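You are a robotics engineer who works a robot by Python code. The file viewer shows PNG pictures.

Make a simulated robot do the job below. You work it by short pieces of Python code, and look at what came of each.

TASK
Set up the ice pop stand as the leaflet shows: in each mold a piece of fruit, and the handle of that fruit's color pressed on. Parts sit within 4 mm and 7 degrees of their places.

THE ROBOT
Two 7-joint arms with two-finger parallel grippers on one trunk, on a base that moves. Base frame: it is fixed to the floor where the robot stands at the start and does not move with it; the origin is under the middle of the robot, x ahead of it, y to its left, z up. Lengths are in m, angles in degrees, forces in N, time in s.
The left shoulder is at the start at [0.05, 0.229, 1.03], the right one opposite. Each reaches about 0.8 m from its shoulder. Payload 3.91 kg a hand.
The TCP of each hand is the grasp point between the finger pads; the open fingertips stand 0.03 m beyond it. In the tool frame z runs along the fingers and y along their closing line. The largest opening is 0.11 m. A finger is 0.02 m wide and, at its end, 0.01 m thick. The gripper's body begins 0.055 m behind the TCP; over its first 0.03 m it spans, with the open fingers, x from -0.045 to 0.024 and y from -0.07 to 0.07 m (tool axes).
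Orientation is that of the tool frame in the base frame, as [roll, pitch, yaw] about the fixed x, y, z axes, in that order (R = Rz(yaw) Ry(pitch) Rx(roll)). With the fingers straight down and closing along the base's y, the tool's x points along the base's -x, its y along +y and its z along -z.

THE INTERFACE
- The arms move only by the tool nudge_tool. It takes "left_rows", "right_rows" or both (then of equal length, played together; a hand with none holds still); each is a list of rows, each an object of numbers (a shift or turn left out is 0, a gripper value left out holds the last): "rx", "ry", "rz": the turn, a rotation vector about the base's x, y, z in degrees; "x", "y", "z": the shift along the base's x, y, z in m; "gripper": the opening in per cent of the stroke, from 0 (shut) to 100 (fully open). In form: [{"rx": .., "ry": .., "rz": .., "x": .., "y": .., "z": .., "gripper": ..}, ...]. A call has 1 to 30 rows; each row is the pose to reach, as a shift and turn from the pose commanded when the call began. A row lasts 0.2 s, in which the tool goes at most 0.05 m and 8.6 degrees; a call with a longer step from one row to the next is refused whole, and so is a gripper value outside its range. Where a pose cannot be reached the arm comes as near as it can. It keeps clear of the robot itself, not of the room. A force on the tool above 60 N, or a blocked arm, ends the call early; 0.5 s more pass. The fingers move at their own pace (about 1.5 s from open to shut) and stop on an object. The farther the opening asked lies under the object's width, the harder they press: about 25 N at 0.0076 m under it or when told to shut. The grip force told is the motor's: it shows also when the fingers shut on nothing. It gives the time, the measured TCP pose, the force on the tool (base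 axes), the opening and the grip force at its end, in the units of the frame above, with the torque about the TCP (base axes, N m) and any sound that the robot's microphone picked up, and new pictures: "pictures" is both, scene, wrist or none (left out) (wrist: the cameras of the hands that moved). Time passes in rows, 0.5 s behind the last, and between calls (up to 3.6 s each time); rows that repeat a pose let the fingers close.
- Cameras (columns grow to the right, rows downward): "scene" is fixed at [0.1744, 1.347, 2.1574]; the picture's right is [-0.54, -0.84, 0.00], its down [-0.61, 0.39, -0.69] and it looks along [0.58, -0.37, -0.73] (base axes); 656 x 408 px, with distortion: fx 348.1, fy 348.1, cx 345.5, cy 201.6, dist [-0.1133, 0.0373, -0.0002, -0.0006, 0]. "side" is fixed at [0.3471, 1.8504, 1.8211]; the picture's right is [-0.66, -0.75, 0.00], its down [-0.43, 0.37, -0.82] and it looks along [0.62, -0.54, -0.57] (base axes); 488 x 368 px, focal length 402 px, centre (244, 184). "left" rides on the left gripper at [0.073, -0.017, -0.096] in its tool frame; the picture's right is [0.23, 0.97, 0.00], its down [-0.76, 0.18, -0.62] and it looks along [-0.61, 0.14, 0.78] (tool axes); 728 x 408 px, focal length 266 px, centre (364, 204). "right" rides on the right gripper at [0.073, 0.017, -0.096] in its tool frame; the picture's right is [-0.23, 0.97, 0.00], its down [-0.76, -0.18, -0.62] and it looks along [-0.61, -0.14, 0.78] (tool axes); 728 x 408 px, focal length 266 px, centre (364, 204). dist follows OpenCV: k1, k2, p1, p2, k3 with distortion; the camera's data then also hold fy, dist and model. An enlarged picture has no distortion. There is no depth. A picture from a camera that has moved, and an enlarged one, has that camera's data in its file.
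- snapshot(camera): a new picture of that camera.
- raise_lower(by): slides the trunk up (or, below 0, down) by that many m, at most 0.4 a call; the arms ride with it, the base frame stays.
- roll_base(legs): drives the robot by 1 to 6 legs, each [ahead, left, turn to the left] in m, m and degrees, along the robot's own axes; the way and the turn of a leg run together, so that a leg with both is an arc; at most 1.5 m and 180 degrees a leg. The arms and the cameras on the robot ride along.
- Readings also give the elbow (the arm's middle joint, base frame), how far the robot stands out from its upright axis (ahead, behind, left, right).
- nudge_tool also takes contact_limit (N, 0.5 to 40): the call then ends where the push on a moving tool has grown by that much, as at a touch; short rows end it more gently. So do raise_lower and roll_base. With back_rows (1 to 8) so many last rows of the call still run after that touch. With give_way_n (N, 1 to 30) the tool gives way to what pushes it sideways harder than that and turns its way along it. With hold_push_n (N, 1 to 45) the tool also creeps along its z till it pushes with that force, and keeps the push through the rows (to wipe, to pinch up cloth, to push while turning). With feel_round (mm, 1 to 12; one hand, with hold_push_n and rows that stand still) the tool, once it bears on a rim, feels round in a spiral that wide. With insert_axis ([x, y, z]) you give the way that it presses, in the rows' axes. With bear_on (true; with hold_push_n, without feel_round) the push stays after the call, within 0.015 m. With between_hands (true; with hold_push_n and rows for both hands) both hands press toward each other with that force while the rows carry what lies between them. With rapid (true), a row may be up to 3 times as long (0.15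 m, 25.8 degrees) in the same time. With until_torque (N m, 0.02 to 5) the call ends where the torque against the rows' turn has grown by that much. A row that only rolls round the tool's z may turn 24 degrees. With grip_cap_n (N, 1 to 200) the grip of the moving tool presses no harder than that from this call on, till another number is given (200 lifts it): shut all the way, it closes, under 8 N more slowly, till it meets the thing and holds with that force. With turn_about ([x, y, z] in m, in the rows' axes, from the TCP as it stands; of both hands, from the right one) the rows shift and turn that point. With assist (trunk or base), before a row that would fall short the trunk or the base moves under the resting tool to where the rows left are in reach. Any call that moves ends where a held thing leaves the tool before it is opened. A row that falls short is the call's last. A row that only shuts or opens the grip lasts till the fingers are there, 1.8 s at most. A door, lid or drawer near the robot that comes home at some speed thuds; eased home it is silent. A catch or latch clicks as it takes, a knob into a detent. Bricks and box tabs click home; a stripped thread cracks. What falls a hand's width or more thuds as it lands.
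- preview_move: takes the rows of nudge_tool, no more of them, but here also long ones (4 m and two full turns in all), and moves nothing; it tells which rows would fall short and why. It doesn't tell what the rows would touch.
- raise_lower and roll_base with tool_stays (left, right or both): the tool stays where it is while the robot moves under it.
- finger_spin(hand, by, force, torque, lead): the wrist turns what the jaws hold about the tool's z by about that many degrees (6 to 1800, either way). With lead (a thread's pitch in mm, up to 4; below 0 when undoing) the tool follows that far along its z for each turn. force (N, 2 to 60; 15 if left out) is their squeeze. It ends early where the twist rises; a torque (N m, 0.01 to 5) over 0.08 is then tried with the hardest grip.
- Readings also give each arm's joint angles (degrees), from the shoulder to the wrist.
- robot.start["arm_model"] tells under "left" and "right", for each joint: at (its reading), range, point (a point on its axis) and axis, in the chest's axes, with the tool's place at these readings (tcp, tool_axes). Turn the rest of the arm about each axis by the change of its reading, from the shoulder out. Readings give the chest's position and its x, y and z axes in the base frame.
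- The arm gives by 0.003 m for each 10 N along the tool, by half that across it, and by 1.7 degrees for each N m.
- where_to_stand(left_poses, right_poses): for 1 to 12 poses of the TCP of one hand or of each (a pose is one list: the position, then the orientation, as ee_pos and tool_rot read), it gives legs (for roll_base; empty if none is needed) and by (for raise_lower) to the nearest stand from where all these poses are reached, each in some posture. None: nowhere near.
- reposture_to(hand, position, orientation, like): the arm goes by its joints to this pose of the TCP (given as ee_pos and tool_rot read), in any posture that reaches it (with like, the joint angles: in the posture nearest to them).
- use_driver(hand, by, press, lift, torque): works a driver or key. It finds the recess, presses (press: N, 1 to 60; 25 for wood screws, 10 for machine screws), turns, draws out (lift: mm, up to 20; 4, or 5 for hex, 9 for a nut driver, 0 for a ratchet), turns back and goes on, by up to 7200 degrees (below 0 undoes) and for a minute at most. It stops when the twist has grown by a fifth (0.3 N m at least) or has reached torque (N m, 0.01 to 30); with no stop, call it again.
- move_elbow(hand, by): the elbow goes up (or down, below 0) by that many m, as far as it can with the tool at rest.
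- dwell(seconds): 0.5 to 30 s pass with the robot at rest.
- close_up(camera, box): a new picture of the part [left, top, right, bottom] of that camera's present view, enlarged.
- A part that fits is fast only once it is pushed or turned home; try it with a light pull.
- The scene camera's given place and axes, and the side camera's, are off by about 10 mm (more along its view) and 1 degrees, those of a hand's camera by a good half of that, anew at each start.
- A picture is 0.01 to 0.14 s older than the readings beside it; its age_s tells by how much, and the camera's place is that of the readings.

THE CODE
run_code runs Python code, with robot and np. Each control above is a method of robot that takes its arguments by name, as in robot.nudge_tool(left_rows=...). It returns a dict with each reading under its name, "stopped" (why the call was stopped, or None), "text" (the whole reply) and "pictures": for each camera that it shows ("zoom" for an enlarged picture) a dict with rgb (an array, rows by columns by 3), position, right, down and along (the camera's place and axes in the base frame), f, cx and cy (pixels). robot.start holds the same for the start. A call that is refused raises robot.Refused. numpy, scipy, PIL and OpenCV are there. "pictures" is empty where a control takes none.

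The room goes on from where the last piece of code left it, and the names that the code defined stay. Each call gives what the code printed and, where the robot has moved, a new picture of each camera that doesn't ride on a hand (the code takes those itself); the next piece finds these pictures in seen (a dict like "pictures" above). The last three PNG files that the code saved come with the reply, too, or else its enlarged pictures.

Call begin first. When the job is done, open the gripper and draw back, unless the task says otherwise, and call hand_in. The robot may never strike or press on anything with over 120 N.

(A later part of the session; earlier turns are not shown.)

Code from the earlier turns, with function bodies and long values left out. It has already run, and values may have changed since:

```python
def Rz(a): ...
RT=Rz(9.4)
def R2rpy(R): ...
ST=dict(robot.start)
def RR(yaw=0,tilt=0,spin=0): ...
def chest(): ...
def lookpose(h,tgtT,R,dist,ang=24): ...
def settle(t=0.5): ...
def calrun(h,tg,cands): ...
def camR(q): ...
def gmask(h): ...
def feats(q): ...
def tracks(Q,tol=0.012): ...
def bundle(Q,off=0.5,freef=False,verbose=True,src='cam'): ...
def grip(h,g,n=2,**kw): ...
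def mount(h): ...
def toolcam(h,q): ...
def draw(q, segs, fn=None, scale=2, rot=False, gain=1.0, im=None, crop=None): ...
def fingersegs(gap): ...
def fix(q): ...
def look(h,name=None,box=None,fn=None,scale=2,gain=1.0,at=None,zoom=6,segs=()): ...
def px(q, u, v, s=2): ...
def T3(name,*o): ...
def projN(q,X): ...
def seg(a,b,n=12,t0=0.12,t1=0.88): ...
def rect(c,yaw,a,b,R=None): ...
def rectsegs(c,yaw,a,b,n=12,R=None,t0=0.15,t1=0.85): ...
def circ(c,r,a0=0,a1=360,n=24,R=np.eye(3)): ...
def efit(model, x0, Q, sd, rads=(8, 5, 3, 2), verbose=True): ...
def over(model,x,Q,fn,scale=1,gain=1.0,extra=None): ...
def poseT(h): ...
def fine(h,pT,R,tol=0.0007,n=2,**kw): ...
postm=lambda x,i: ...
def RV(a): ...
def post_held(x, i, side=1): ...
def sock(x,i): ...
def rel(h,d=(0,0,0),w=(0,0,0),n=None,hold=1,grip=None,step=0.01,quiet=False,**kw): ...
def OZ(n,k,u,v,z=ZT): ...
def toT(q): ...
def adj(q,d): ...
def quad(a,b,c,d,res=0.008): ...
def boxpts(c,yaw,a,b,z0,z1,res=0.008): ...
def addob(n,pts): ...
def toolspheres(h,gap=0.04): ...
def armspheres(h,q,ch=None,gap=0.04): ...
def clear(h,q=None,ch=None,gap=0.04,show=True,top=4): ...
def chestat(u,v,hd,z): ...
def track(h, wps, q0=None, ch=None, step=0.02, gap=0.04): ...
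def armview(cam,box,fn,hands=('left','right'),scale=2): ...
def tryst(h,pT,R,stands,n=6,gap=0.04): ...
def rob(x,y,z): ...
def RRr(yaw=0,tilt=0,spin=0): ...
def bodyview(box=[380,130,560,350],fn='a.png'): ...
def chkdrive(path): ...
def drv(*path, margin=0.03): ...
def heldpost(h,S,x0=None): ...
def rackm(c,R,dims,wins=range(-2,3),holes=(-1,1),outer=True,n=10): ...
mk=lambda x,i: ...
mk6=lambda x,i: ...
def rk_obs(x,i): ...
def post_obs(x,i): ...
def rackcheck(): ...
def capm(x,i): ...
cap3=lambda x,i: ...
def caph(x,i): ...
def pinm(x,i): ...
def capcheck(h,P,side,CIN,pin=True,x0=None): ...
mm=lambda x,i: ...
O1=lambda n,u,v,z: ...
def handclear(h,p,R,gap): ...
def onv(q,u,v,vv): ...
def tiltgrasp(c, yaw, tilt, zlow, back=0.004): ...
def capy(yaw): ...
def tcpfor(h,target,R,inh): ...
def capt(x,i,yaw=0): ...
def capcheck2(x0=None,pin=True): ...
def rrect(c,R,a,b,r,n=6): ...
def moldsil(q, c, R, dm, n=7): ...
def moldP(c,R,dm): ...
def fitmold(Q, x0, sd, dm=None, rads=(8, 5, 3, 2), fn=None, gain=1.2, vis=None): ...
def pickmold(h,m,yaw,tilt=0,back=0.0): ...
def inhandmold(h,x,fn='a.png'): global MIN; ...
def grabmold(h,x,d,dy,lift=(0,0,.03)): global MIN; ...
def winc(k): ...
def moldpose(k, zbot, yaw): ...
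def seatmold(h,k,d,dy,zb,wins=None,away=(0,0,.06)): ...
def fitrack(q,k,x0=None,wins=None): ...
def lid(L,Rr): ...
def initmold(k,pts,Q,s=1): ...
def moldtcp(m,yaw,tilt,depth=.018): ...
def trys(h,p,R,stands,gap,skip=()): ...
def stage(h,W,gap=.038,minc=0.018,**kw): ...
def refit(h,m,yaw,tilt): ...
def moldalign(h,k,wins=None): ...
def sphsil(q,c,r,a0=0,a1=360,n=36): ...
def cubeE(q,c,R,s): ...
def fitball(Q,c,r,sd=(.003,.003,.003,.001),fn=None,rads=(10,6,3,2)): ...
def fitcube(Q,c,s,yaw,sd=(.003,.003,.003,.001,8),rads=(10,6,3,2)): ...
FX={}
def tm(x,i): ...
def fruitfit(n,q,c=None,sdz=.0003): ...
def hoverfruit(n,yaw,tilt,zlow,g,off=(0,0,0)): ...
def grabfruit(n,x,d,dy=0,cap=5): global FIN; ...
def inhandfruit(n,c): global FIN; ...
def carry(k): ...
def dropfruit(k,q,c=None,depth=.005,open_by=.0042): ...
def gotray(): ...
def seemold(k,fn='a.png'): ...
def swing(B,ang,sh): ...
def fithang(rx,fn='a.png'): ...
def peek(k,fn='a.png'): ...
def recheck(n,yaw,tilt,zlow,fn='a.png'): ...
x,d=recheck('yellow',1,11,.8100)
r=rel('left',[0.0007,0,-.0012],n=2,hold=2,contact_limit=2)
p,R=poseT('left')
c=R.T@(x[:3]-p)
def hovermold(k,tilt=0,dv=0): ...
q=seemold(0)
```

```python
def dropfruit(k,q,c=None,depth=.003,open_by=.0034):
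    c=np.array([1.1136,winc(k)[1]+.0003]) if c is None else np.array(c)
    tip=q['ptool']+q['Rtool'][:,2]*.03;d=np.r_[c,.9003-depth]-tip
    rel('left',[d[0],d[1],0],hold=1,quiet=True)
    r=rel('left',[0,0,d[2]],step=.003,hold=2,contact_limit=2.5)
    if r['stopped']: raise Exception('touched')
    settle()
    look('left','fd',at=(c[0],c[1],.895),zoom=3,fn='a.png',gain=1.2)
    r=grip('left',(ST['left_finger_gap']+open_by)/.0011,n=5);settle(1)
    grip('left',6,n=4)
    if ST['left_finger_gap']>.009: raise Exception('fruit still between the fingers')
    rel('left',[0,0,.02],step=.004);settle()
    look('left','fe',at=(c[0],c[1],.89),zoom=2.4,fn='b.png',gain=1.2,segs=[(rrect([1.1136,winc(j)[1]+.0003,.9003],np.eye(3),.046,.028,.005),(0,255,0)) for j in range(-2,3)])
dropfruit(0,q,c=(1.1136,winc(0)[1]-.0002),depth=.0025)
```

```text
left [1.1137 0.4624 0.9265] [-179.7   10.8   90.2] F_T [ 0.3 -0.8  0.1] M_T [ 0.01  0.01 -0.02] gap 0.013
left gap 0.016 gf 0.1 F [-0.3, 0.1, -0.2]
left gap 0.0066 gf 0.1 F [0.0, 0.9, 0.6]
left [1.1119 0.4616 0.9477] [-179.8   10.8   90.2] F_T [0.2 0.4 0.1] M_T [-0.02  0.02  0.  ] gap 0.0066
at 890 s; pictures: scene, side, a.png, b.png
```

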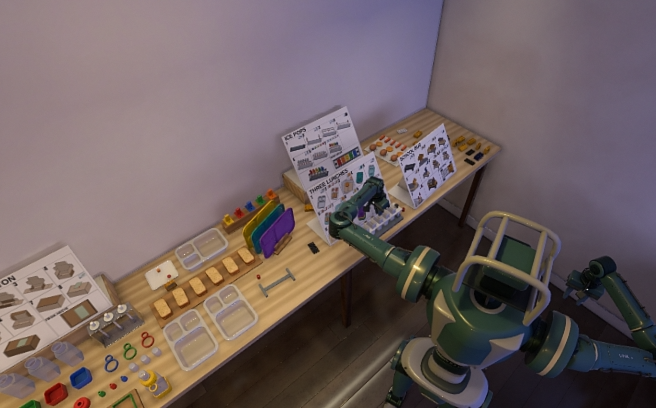

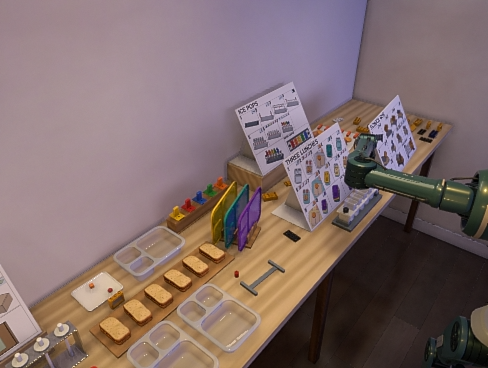

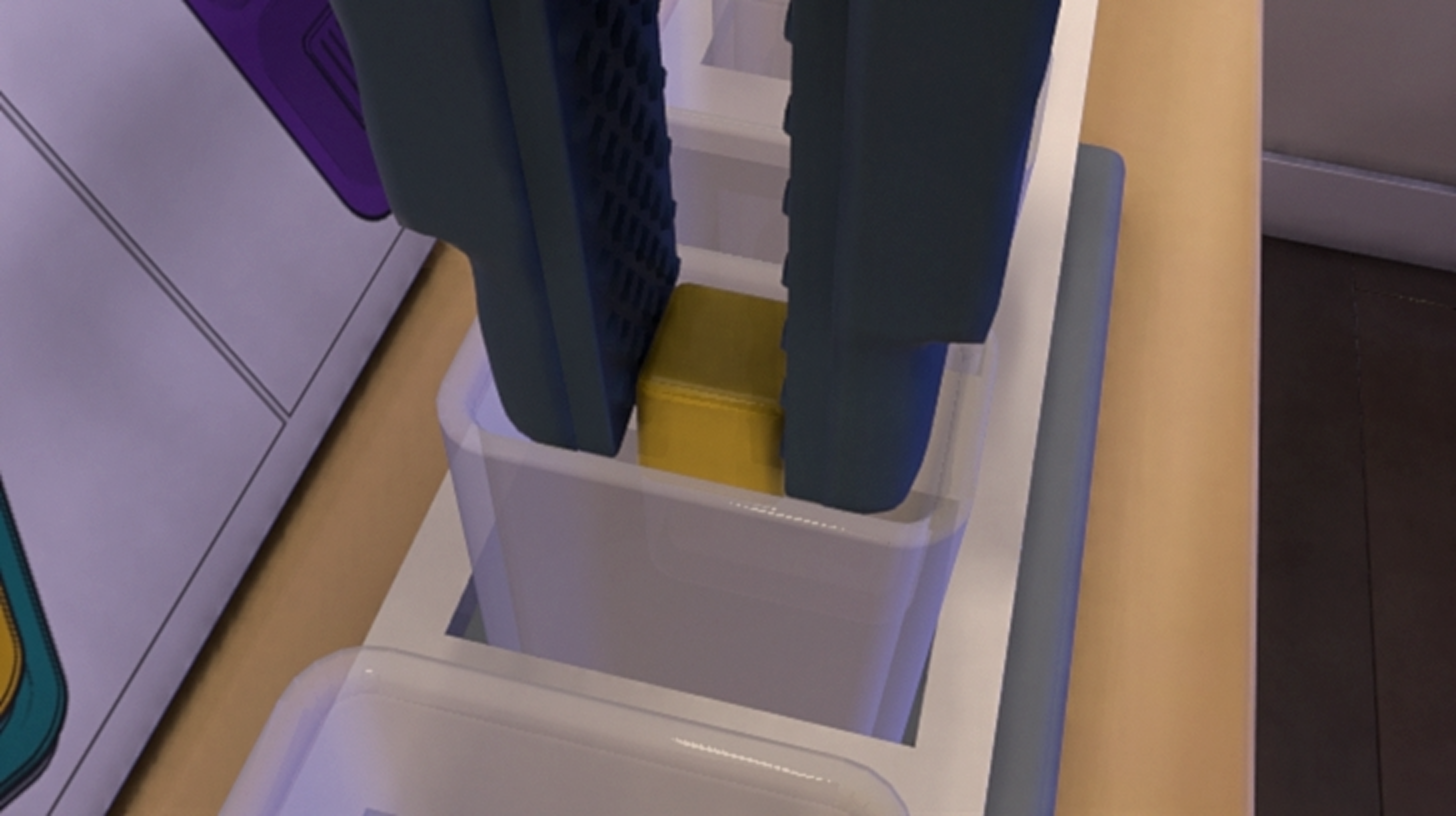

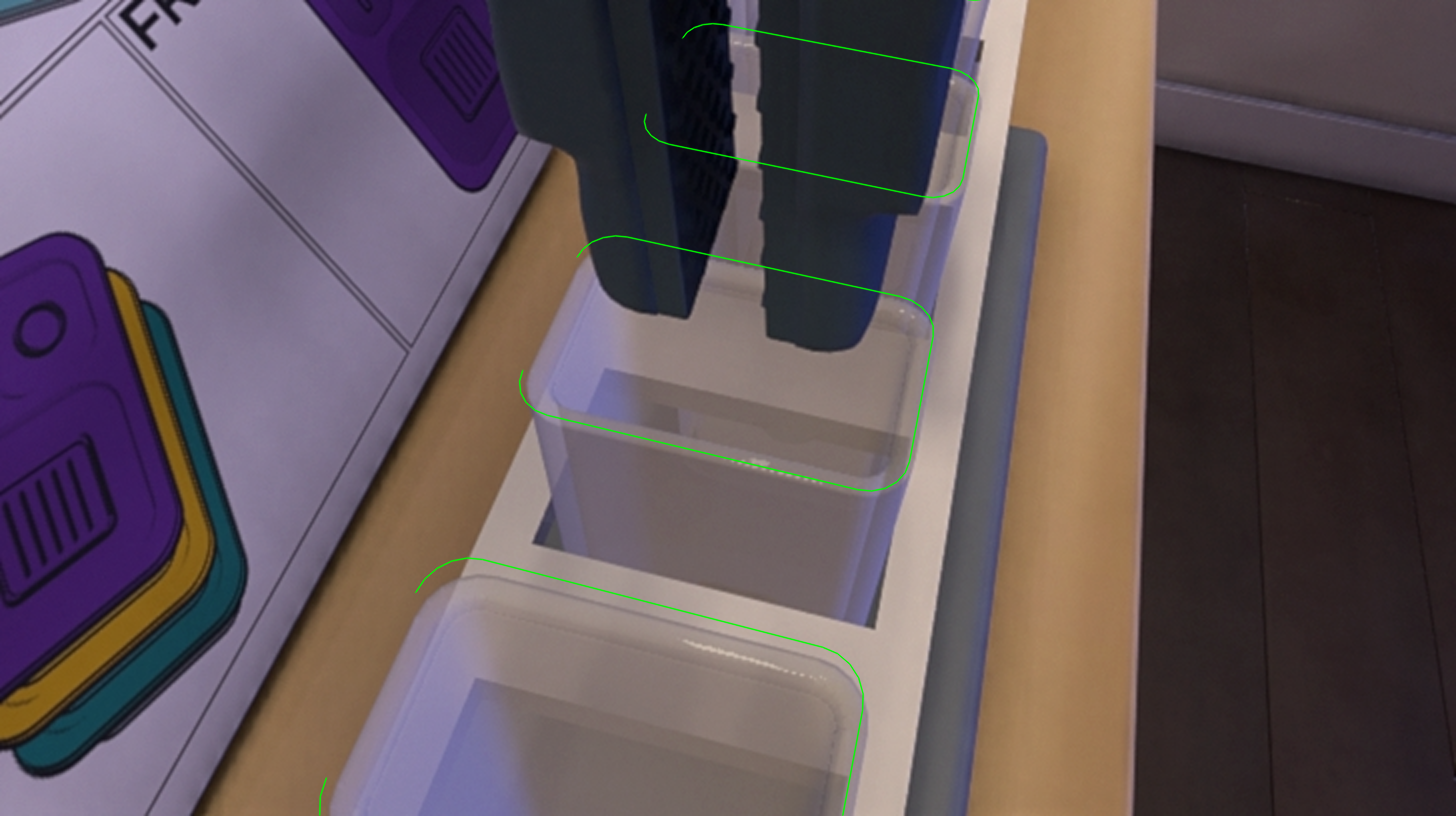

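```python
peek(0,'b.png')
gotray()
x,d=hoverfruit('orange',-5.7,9,.8070,21)
```

```text
left clear [(0.049, 'stand', 'finger'), (0.113, 'lunch', 'finger'), (0.186, 'bus', 'hand'), (0.334, 'ice', 'hand')]
   q [67.1, 79.5, -66.1, 78.3, 85.8, -90.4, -15.9] z 1.1942
left clear [(0.054, 'stand', 'finger'), (0.108, 'lunch', 'finger'), (0.127, 'bus', 'hand'), (0.327, 'ice', 'hand')]
   q [77.4, 63.8, -72.4, 58.6, 78.5, -101.7, -20.5] z 1.1938
[1.1036 0.4656 1.0927]
left clear [(0.095, 'stand', 'finger'), (0.138, 'lunch', 'finger'), (0.183, 'bus', 'hand'), (0.352, 'lids', 'fore')]
   q [75.8, 77.3, -67.4, 77.7, 84.8, -97.8, -9.6] z 1.1938
left clear [(0.138, 'stand', 'finger'), (0.142, 'lunch', 'finger'), (0.237, 'lids', 'hand'), (0.369, 'sand', 'finger')]
   q [73.7, 125.1, -78.4, 103.3, 95.4, -82.4, 45.0] z 1.1953
drive worst (0.132, 'bottle', 'finger', 'left')
baseT (array([0.4669, 1.392 ]), -77.0) stands [0.428, 0.295, 0.678, 0.576] chest z 1.1958
baseT (array([0.7678, 1.3917]), -77.2) stands [0.428, 0.295, 0.678, 0.577] chest z 1.1944
left clear [(0.087, 'window', 'finger'), (0.098, 'lbox', 'finger'), (0.114, 'straws', 'hand'), (0.118, 'sand', 'finger')]
   q [73.5, 114.7, -92.8, 79.9, 93.3, -66.2, 42.7] z 1.1954
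left clear [(0.05, 'wallB', 'hand'), (0.065, 'lbox', 'finger'), (0.099, 'window', 'finger'), (0.134, 'sand', 'hand')]
   q [76.0, 96.3, -109.9, 46.7, 112.8, -58.7, 18.0] z 1.1954
left clear [(0.049, 'wallB', 'hand'), (0.061, 'lbox', 'finger'), (0.075, 'window', 'hand'), (0.097, 'sand', 'hand')]
   q [70.5, 90.1, -119.9, 40.7, 129.4, -51.5, 11.6] z 1.1954
fit [ 1.6047  1.3877  0.8114  0.0125 -9.2851] med res px 0.41 n 35
shift [-0.0007 -0.0006 -0.0181] [np.float64(179.97205386408658), np.float64(8.949928510096798), np.float64(174.2073501996134)] gap 0.0238
at 909 s; pictures: scene, side, b.png, a.png
```

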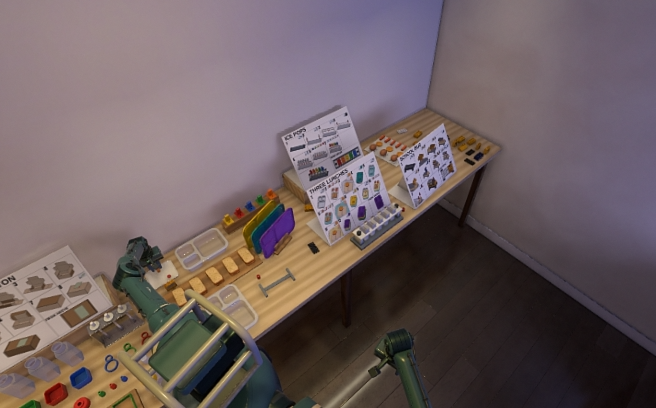

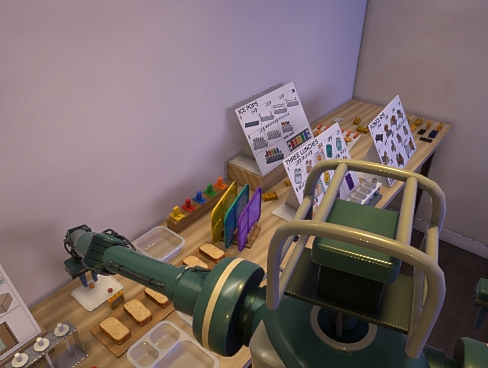

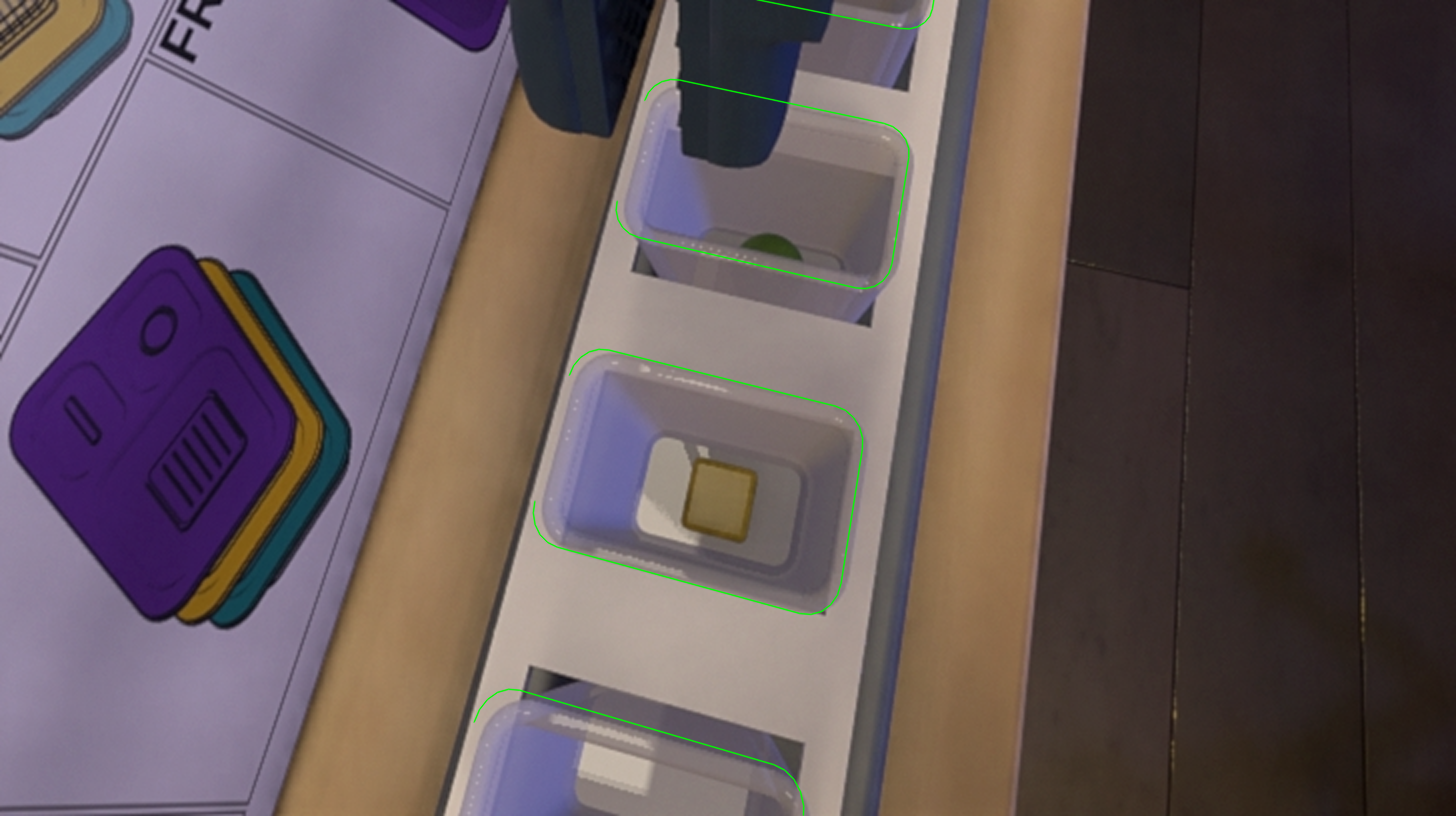

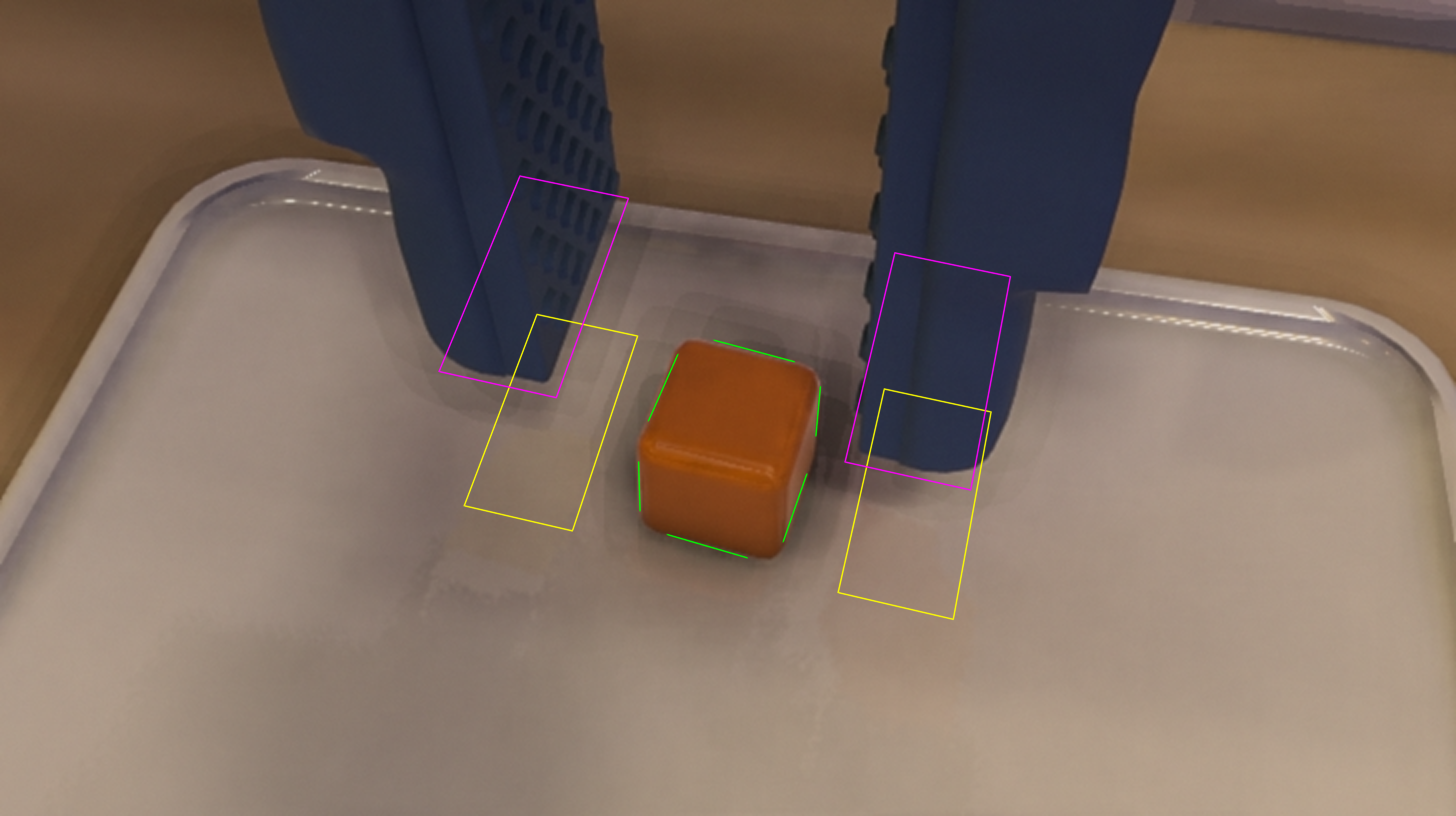

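```python
grabfruit('orange',x,d+[0,0,.0015],dy=-2.5)
```

```text
left [1.6005 1.3884 0.8389] [179.9   9.  171.7] F_T [0.2 0.3 0.3] M_T [-0.02 -0.01 -0.03] gap 0.0238
left gap 0.013 gf 6.8 F [0.3, -0.4, 0.6]
left [1.6003 1.3876 0.8701] [179.9   9.  171.7] F_T [-0.1  0.2  0.2] M_T [ 0.   -0.03  0.01] gap 0.013
fit [ 1.6035  1.3879  0.8414  0.0121 -6.8565] med res px 0.22 n 28
in hand [0.0008 0.0004 0.0283]
at 915 s; pictures: scene, side, b.png, a.png
```

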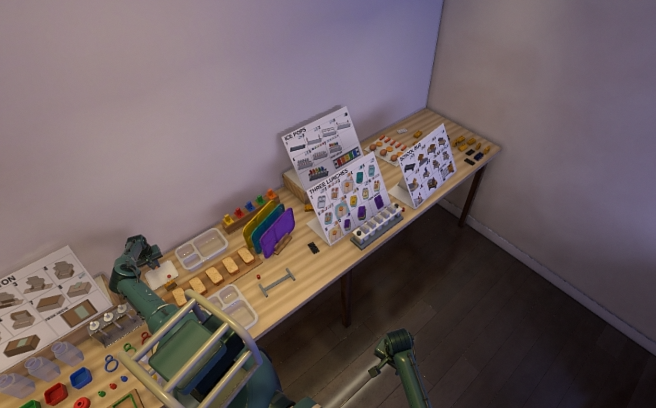

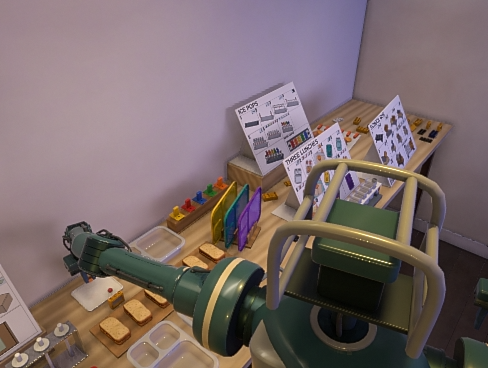

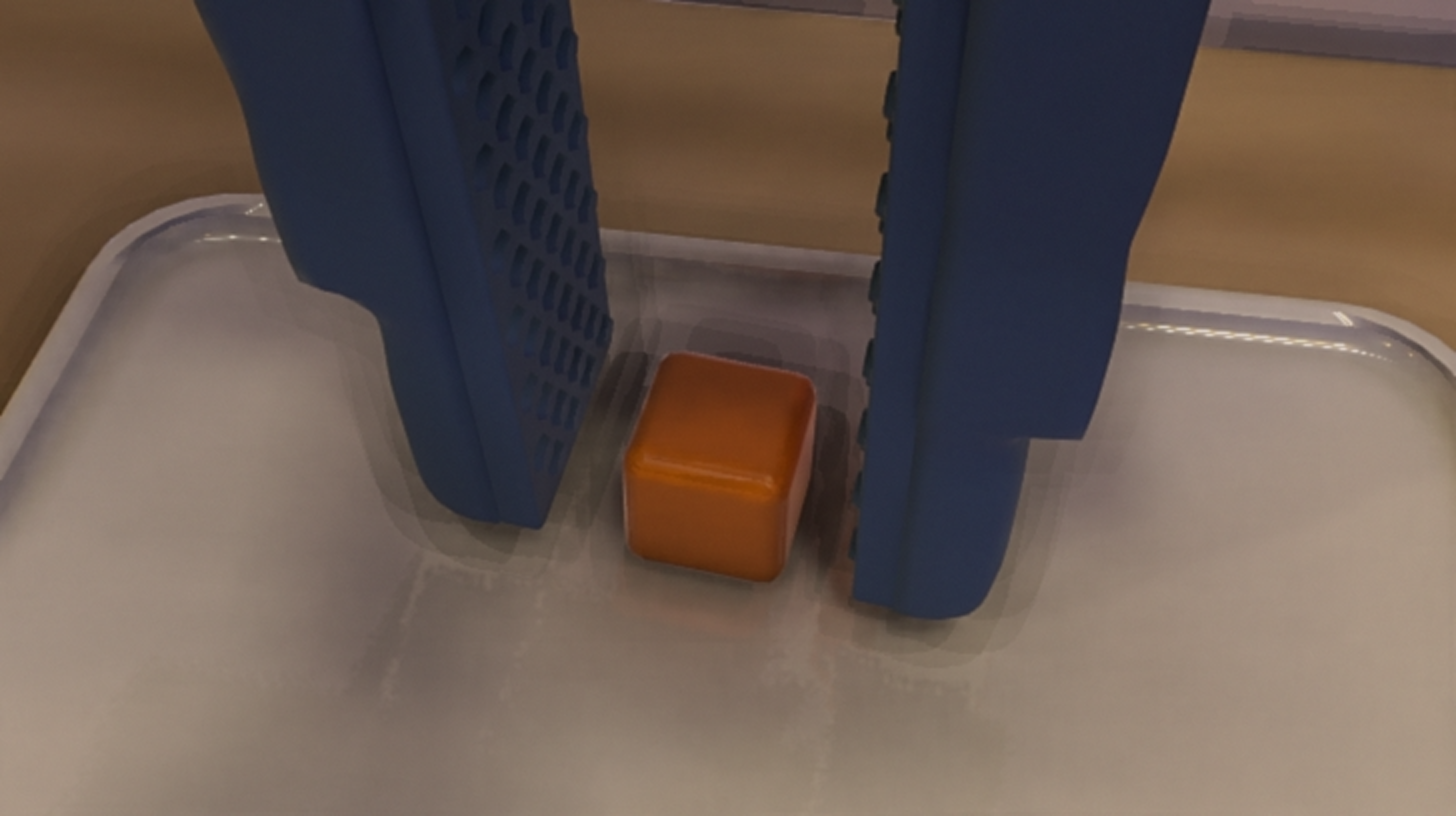

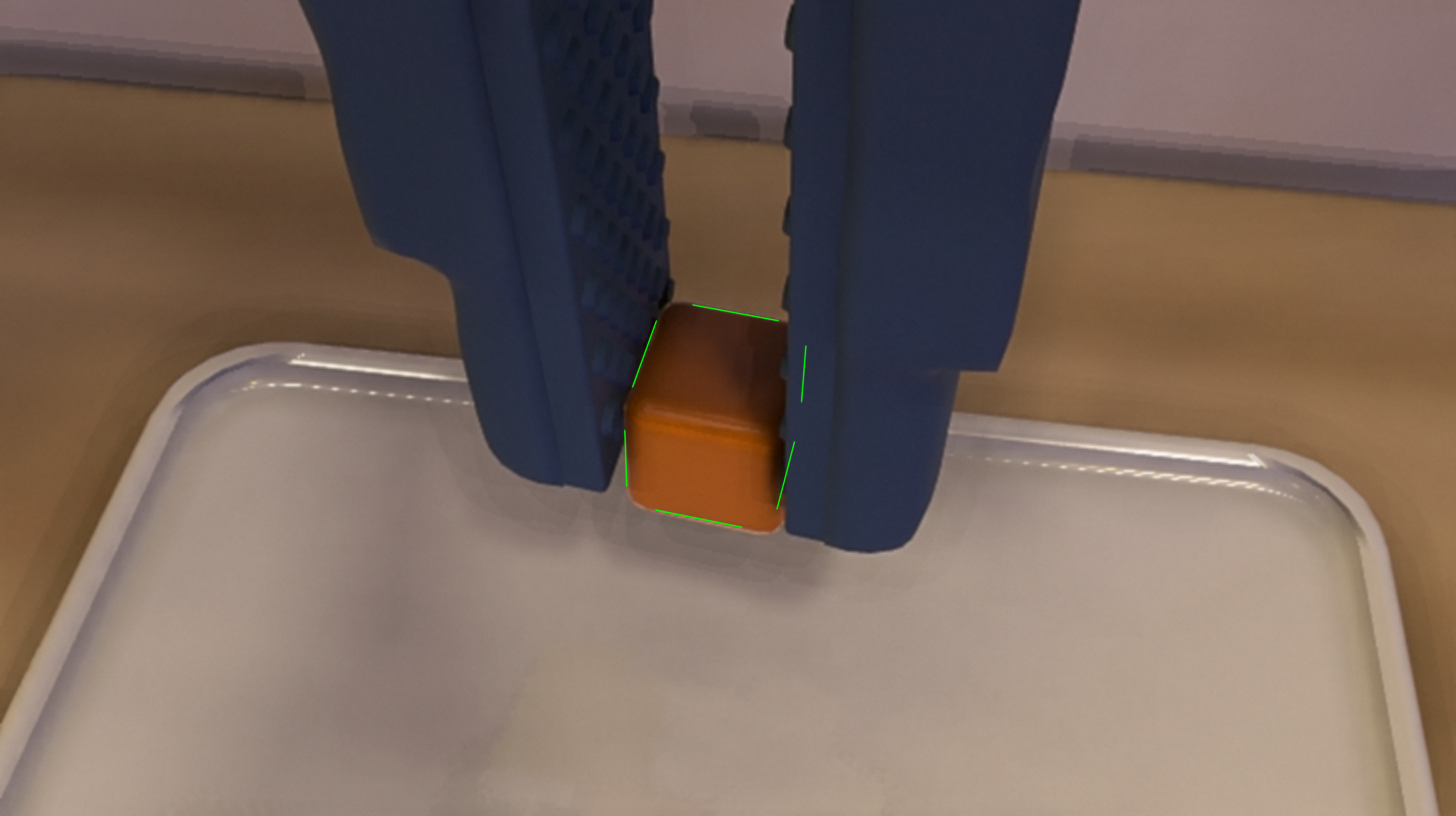

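```python
carry(1);hovermold(1,9,.0003);q=seemold(1)
```

```text
left clear [(0.066, 'wallB', 'hand'), (0.109, 'lbox', 'finger'), (0.121, 'window', 'finger'), (0.135, 'cbox', 'hand')]
   q [73.7, 106.0, -90.5, 60.4, 98.4, -70.1, 22.8] z 1.1954
left T [1.4375 1.368  1.0414] rpyT [179.7   5.2 170.1] F [-0.1, 0.5, -0.4] gap 0.013 gf 7.2 q [74.8, 124.8, -78.8, 101.8, 94.3, -83.5, 45.0] elbT [1.2305 1.6042 1.2413]
   err mm 3.5 deg 0.4
left clear [(0.156, 'straws', 'finger'), (0.166, 'window', 'finger'), (0.171, 'lbox', 'finger'), (0.172, 'sand', 'finger')]
   q [74.8, 124.8, -78.8, 101.8, 94.3, -83.5, 45.0] z 1.199
drive worst (0.134, 'bottle', 'finger', 'left')
baseT (array([0.4771, 1.3925]), -77.0) stands [0.428, 0.295, 0.687, 0.576] chest z 1.1981
baseT (array([0.4685, 0.7584]), -77.2) stands [0.428, 0.295, 0.687, 0.576] chest z 1.1981
0.013 [1.1312 0.7332 1.0415]
left clear [(0.065, 'stand', 'finger'), (0.125, 'lunch', 'finger'), (0.252, 'bus', 'hand'), (0.308, 'lids', 'hand')]
   q [72.5, 92.7, -75.4, 88.1, 93.3, -78.4, -17.4] z 1.1981
left clear [(0.017, 'stand', 'finger'), (0.102, 'lunch', 'finger'), (0.246, 'bus', 'hand'), (0.3, 'lids', 'hand')]
   q [67.9, 90.9, -78.9, 86.2, 94.4, -70.5, -18.2] z 1.1981
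left [1.1143 0.5089 0.9388] [-179.7    9.1   90.2] F_T [ 0.5  0.1 -0.6] M_T [0.01 0.01 0.02] gap 0.013
tip - centre [0.3616 1.1428 9.2195] [-179.6    9.2   90.1]
at 933 s; pictures: scene, side, a.png
```

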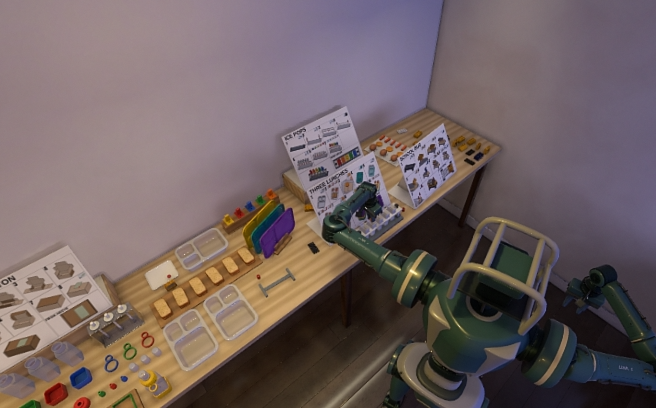

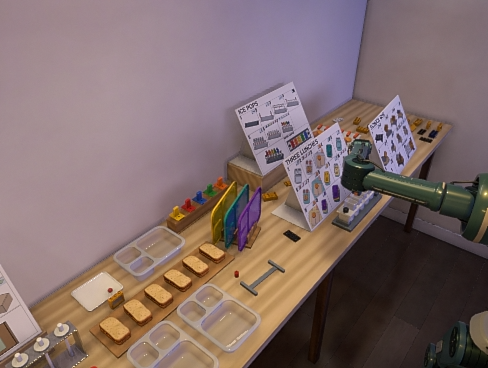

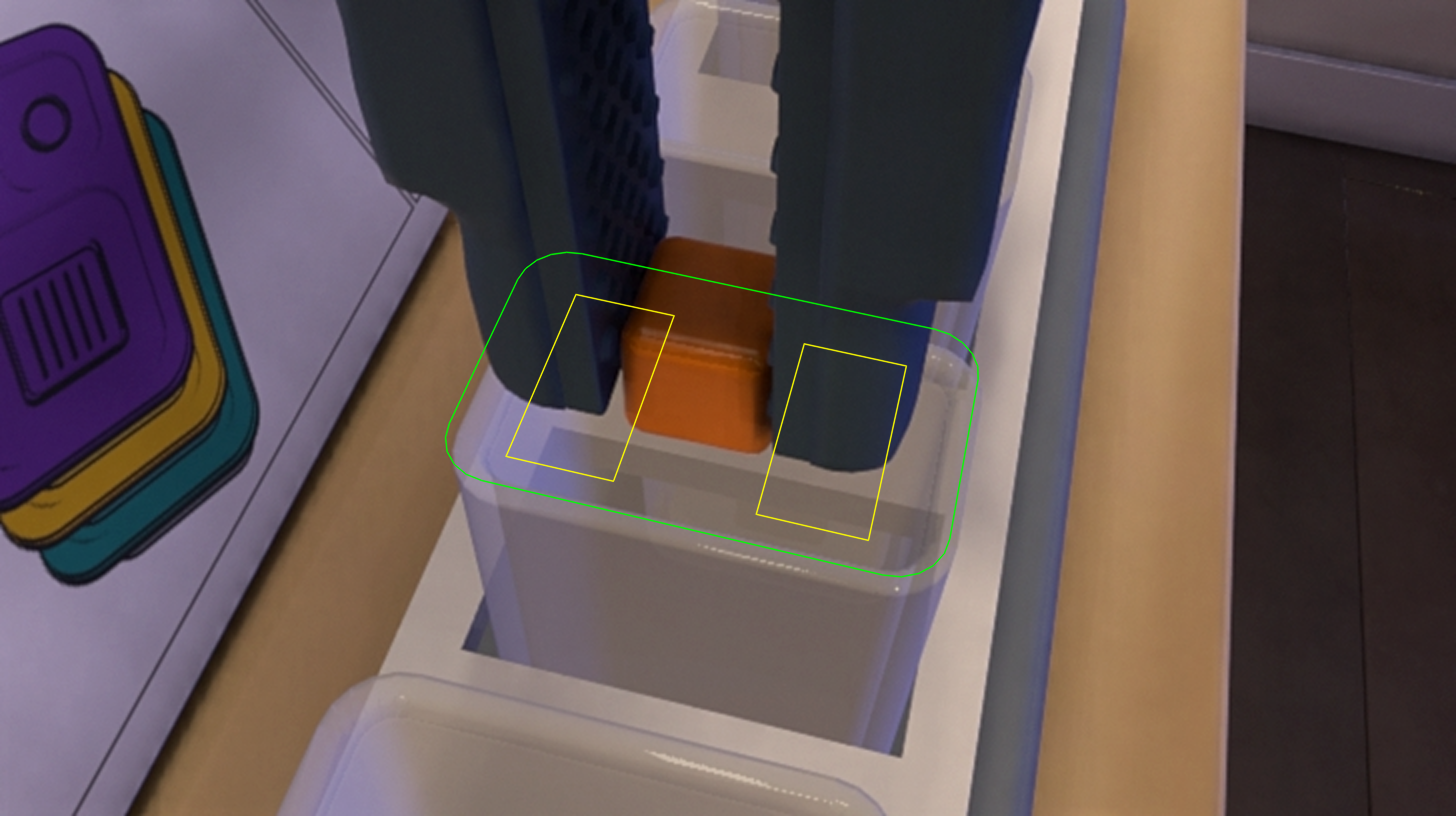

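```python
dropfruit(1,q,c=(1.1130,winc(1)[1]+.0012),depth=.0025)
```

```text
left [1.1137 0.509  0.9278] [-179.7    9.1   90.2] F_T [-0.7 -1.4  0.5] M_T [-0.   -0.01  0.  ] gap 0.013
left gap 0.016 gf 0.1 F [-0.3, -0.7, -0.2]
left gap 0.0054 gf 0.1 F [-0.1, 1.0, -0.2]
left [1.1132 0.5094 0.9496] [-179.7    9.1   90.2] F_T [-0.5 -0.5  0.5] M_T [0.01 0.03 0.  ] gap 0.0054
at 941 s; pictures: scene, side, a.png, b.png
```

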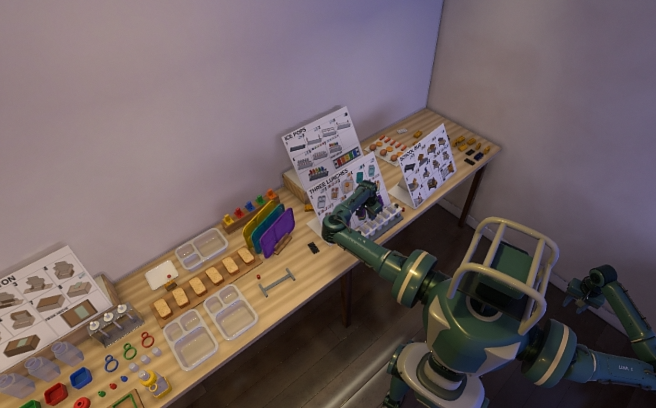

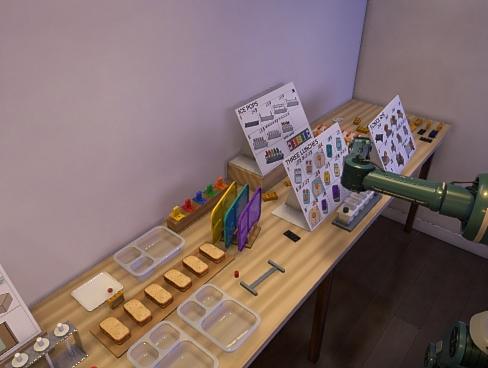

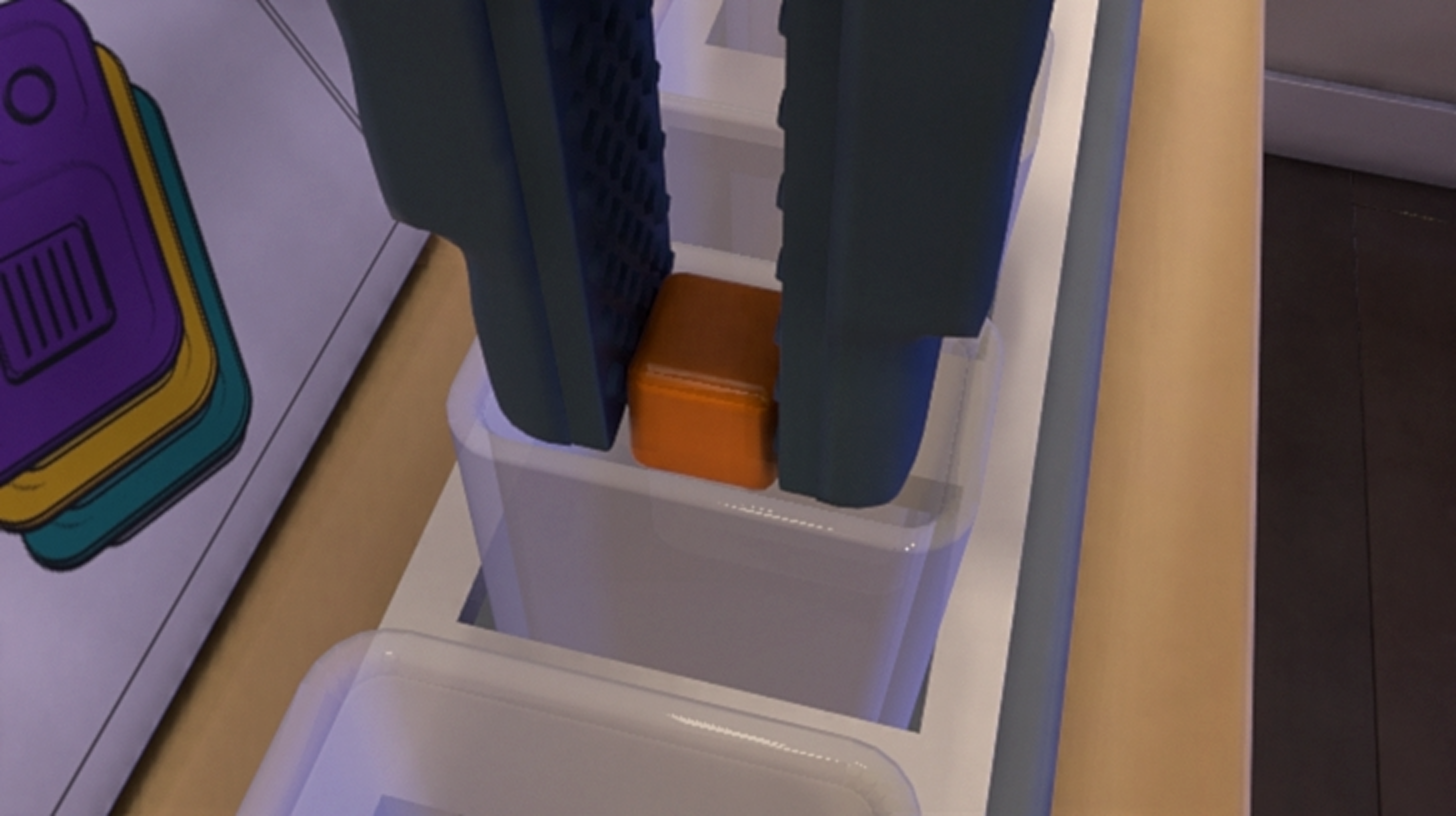

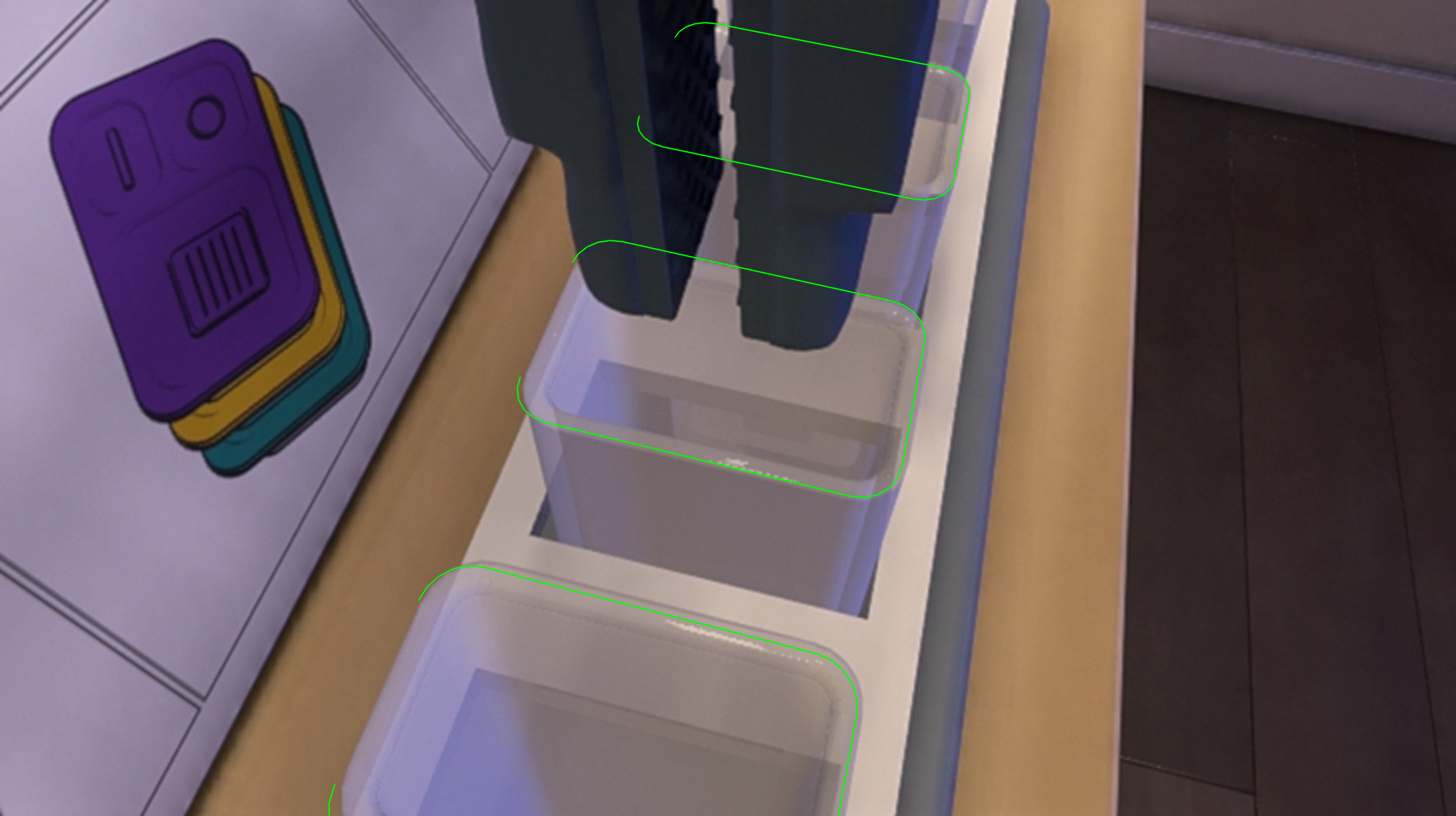

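```python
peek(1,'b.png')
gotray()
x,d=hoverfruit('red',0,4,.8082,23)
```

```text
left clear [(0.05, 'stand', 'finger'), (0.114, 'lunch', 'finger'), (0.229, 'bus', 'hand'), (0.317, 'lids', 'hand')]
   q [71.3, 84.9, -73.6, 80.8, 89.0, -87.8, -16.9] z 1.1981
left clear [(0.054, 'stand', 'finger'), (0.108, 'lunch', 'finger'), (0.168, 'bus', 'hand'), (0.326, 'ice', 'hand')]
   q [76.7, 69.4, -75.2, 62.9, 81.4, -99.4, -20.2] z 1.2019
[1.1039 0.5099 1.0917]
left clear [(0.097, 'stand', 'finger'), (0.138, 'lunch', 'finger'), (0.222, 'bus', 'hand'), (0.345, 'lids', 'hand')]
   q [76.4, 82.3, -70.7, 80.1, 87.1, -95.4, -10.2] z 1.2019
left T [1.1277 0.7422 1.0391] rpyT [-179.8    4.8  170.1] F [-0.1, 0.6, 0.0] gap 0.0279 gf 0.1 q [79.8, 126.0, -81.1, 102.6, 92.7, -85.8, 44.7] elbT [0.9207 0.9772 1.2282]
   err mm 4.4 deg 0.3
left clear [(0.147, 'lunch', 'finger'), (0.157, 'stand', 'finger'), (0.232, 'lids', 'hand'), (0.351, 'sand', 'finger')]
   q [79.8, 126.0, -81.1, 102.6, 92.7, -85.8, 44.7] z 1.1972
drive worst (0.118, 'bottle', 'finger', 'left')
baseT (array([0.4652, 1.3963]), -77.2) stands [0.429, 0.295, 0.684, 0.577] chest z 1.1974
baseT (array([0.767 , 1.3898]), -76.9) stands [0.428, 0.295, 0.684, 0.577] chest z 1.1964
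left clear [(0.088, 'window', 'finger'), (0.099, 'lbox', 'finger'), (0.115, 'straws', 'hand'), (0.12, 'sand', 'finger')]
   q [79.7, 113.7, -95.2, 78.6, 90.1, -69.3, 42.3] z 1.1964
left clear [(0.04, 'lbox', 'finger'), (0.043, 'window', 'finger'), (0.087, 'sand', 'finger'), (0.111, 'wallB', 'hand')]
   q [79.9, 103.0, -106.2, 66.4, 100.6, -63.9, 38.3] z 1.1964
left clear [(0.031, 'lbox', 'finger'), (0.034, 'window', 'finger'), (0.08, 'sand', 'finger'), (0.108, 'wallB', 'hand')]
   q [77.9, 97.6, -114.8, 61.1, 108.8, -56.2, 35.2] z 1.1964
fit [1.5391 1.3613 0.8135 0.0079] med res px 0.47 n 36
shift [-0.001   0.0013 -0.0177] [np.float64(179.94469068570828), np.float64(3.8706171436306414), np.float64(-179.9953339564907)] gap 0.0277
at 960 s; pictures: scene, side, b.png, a.png
```

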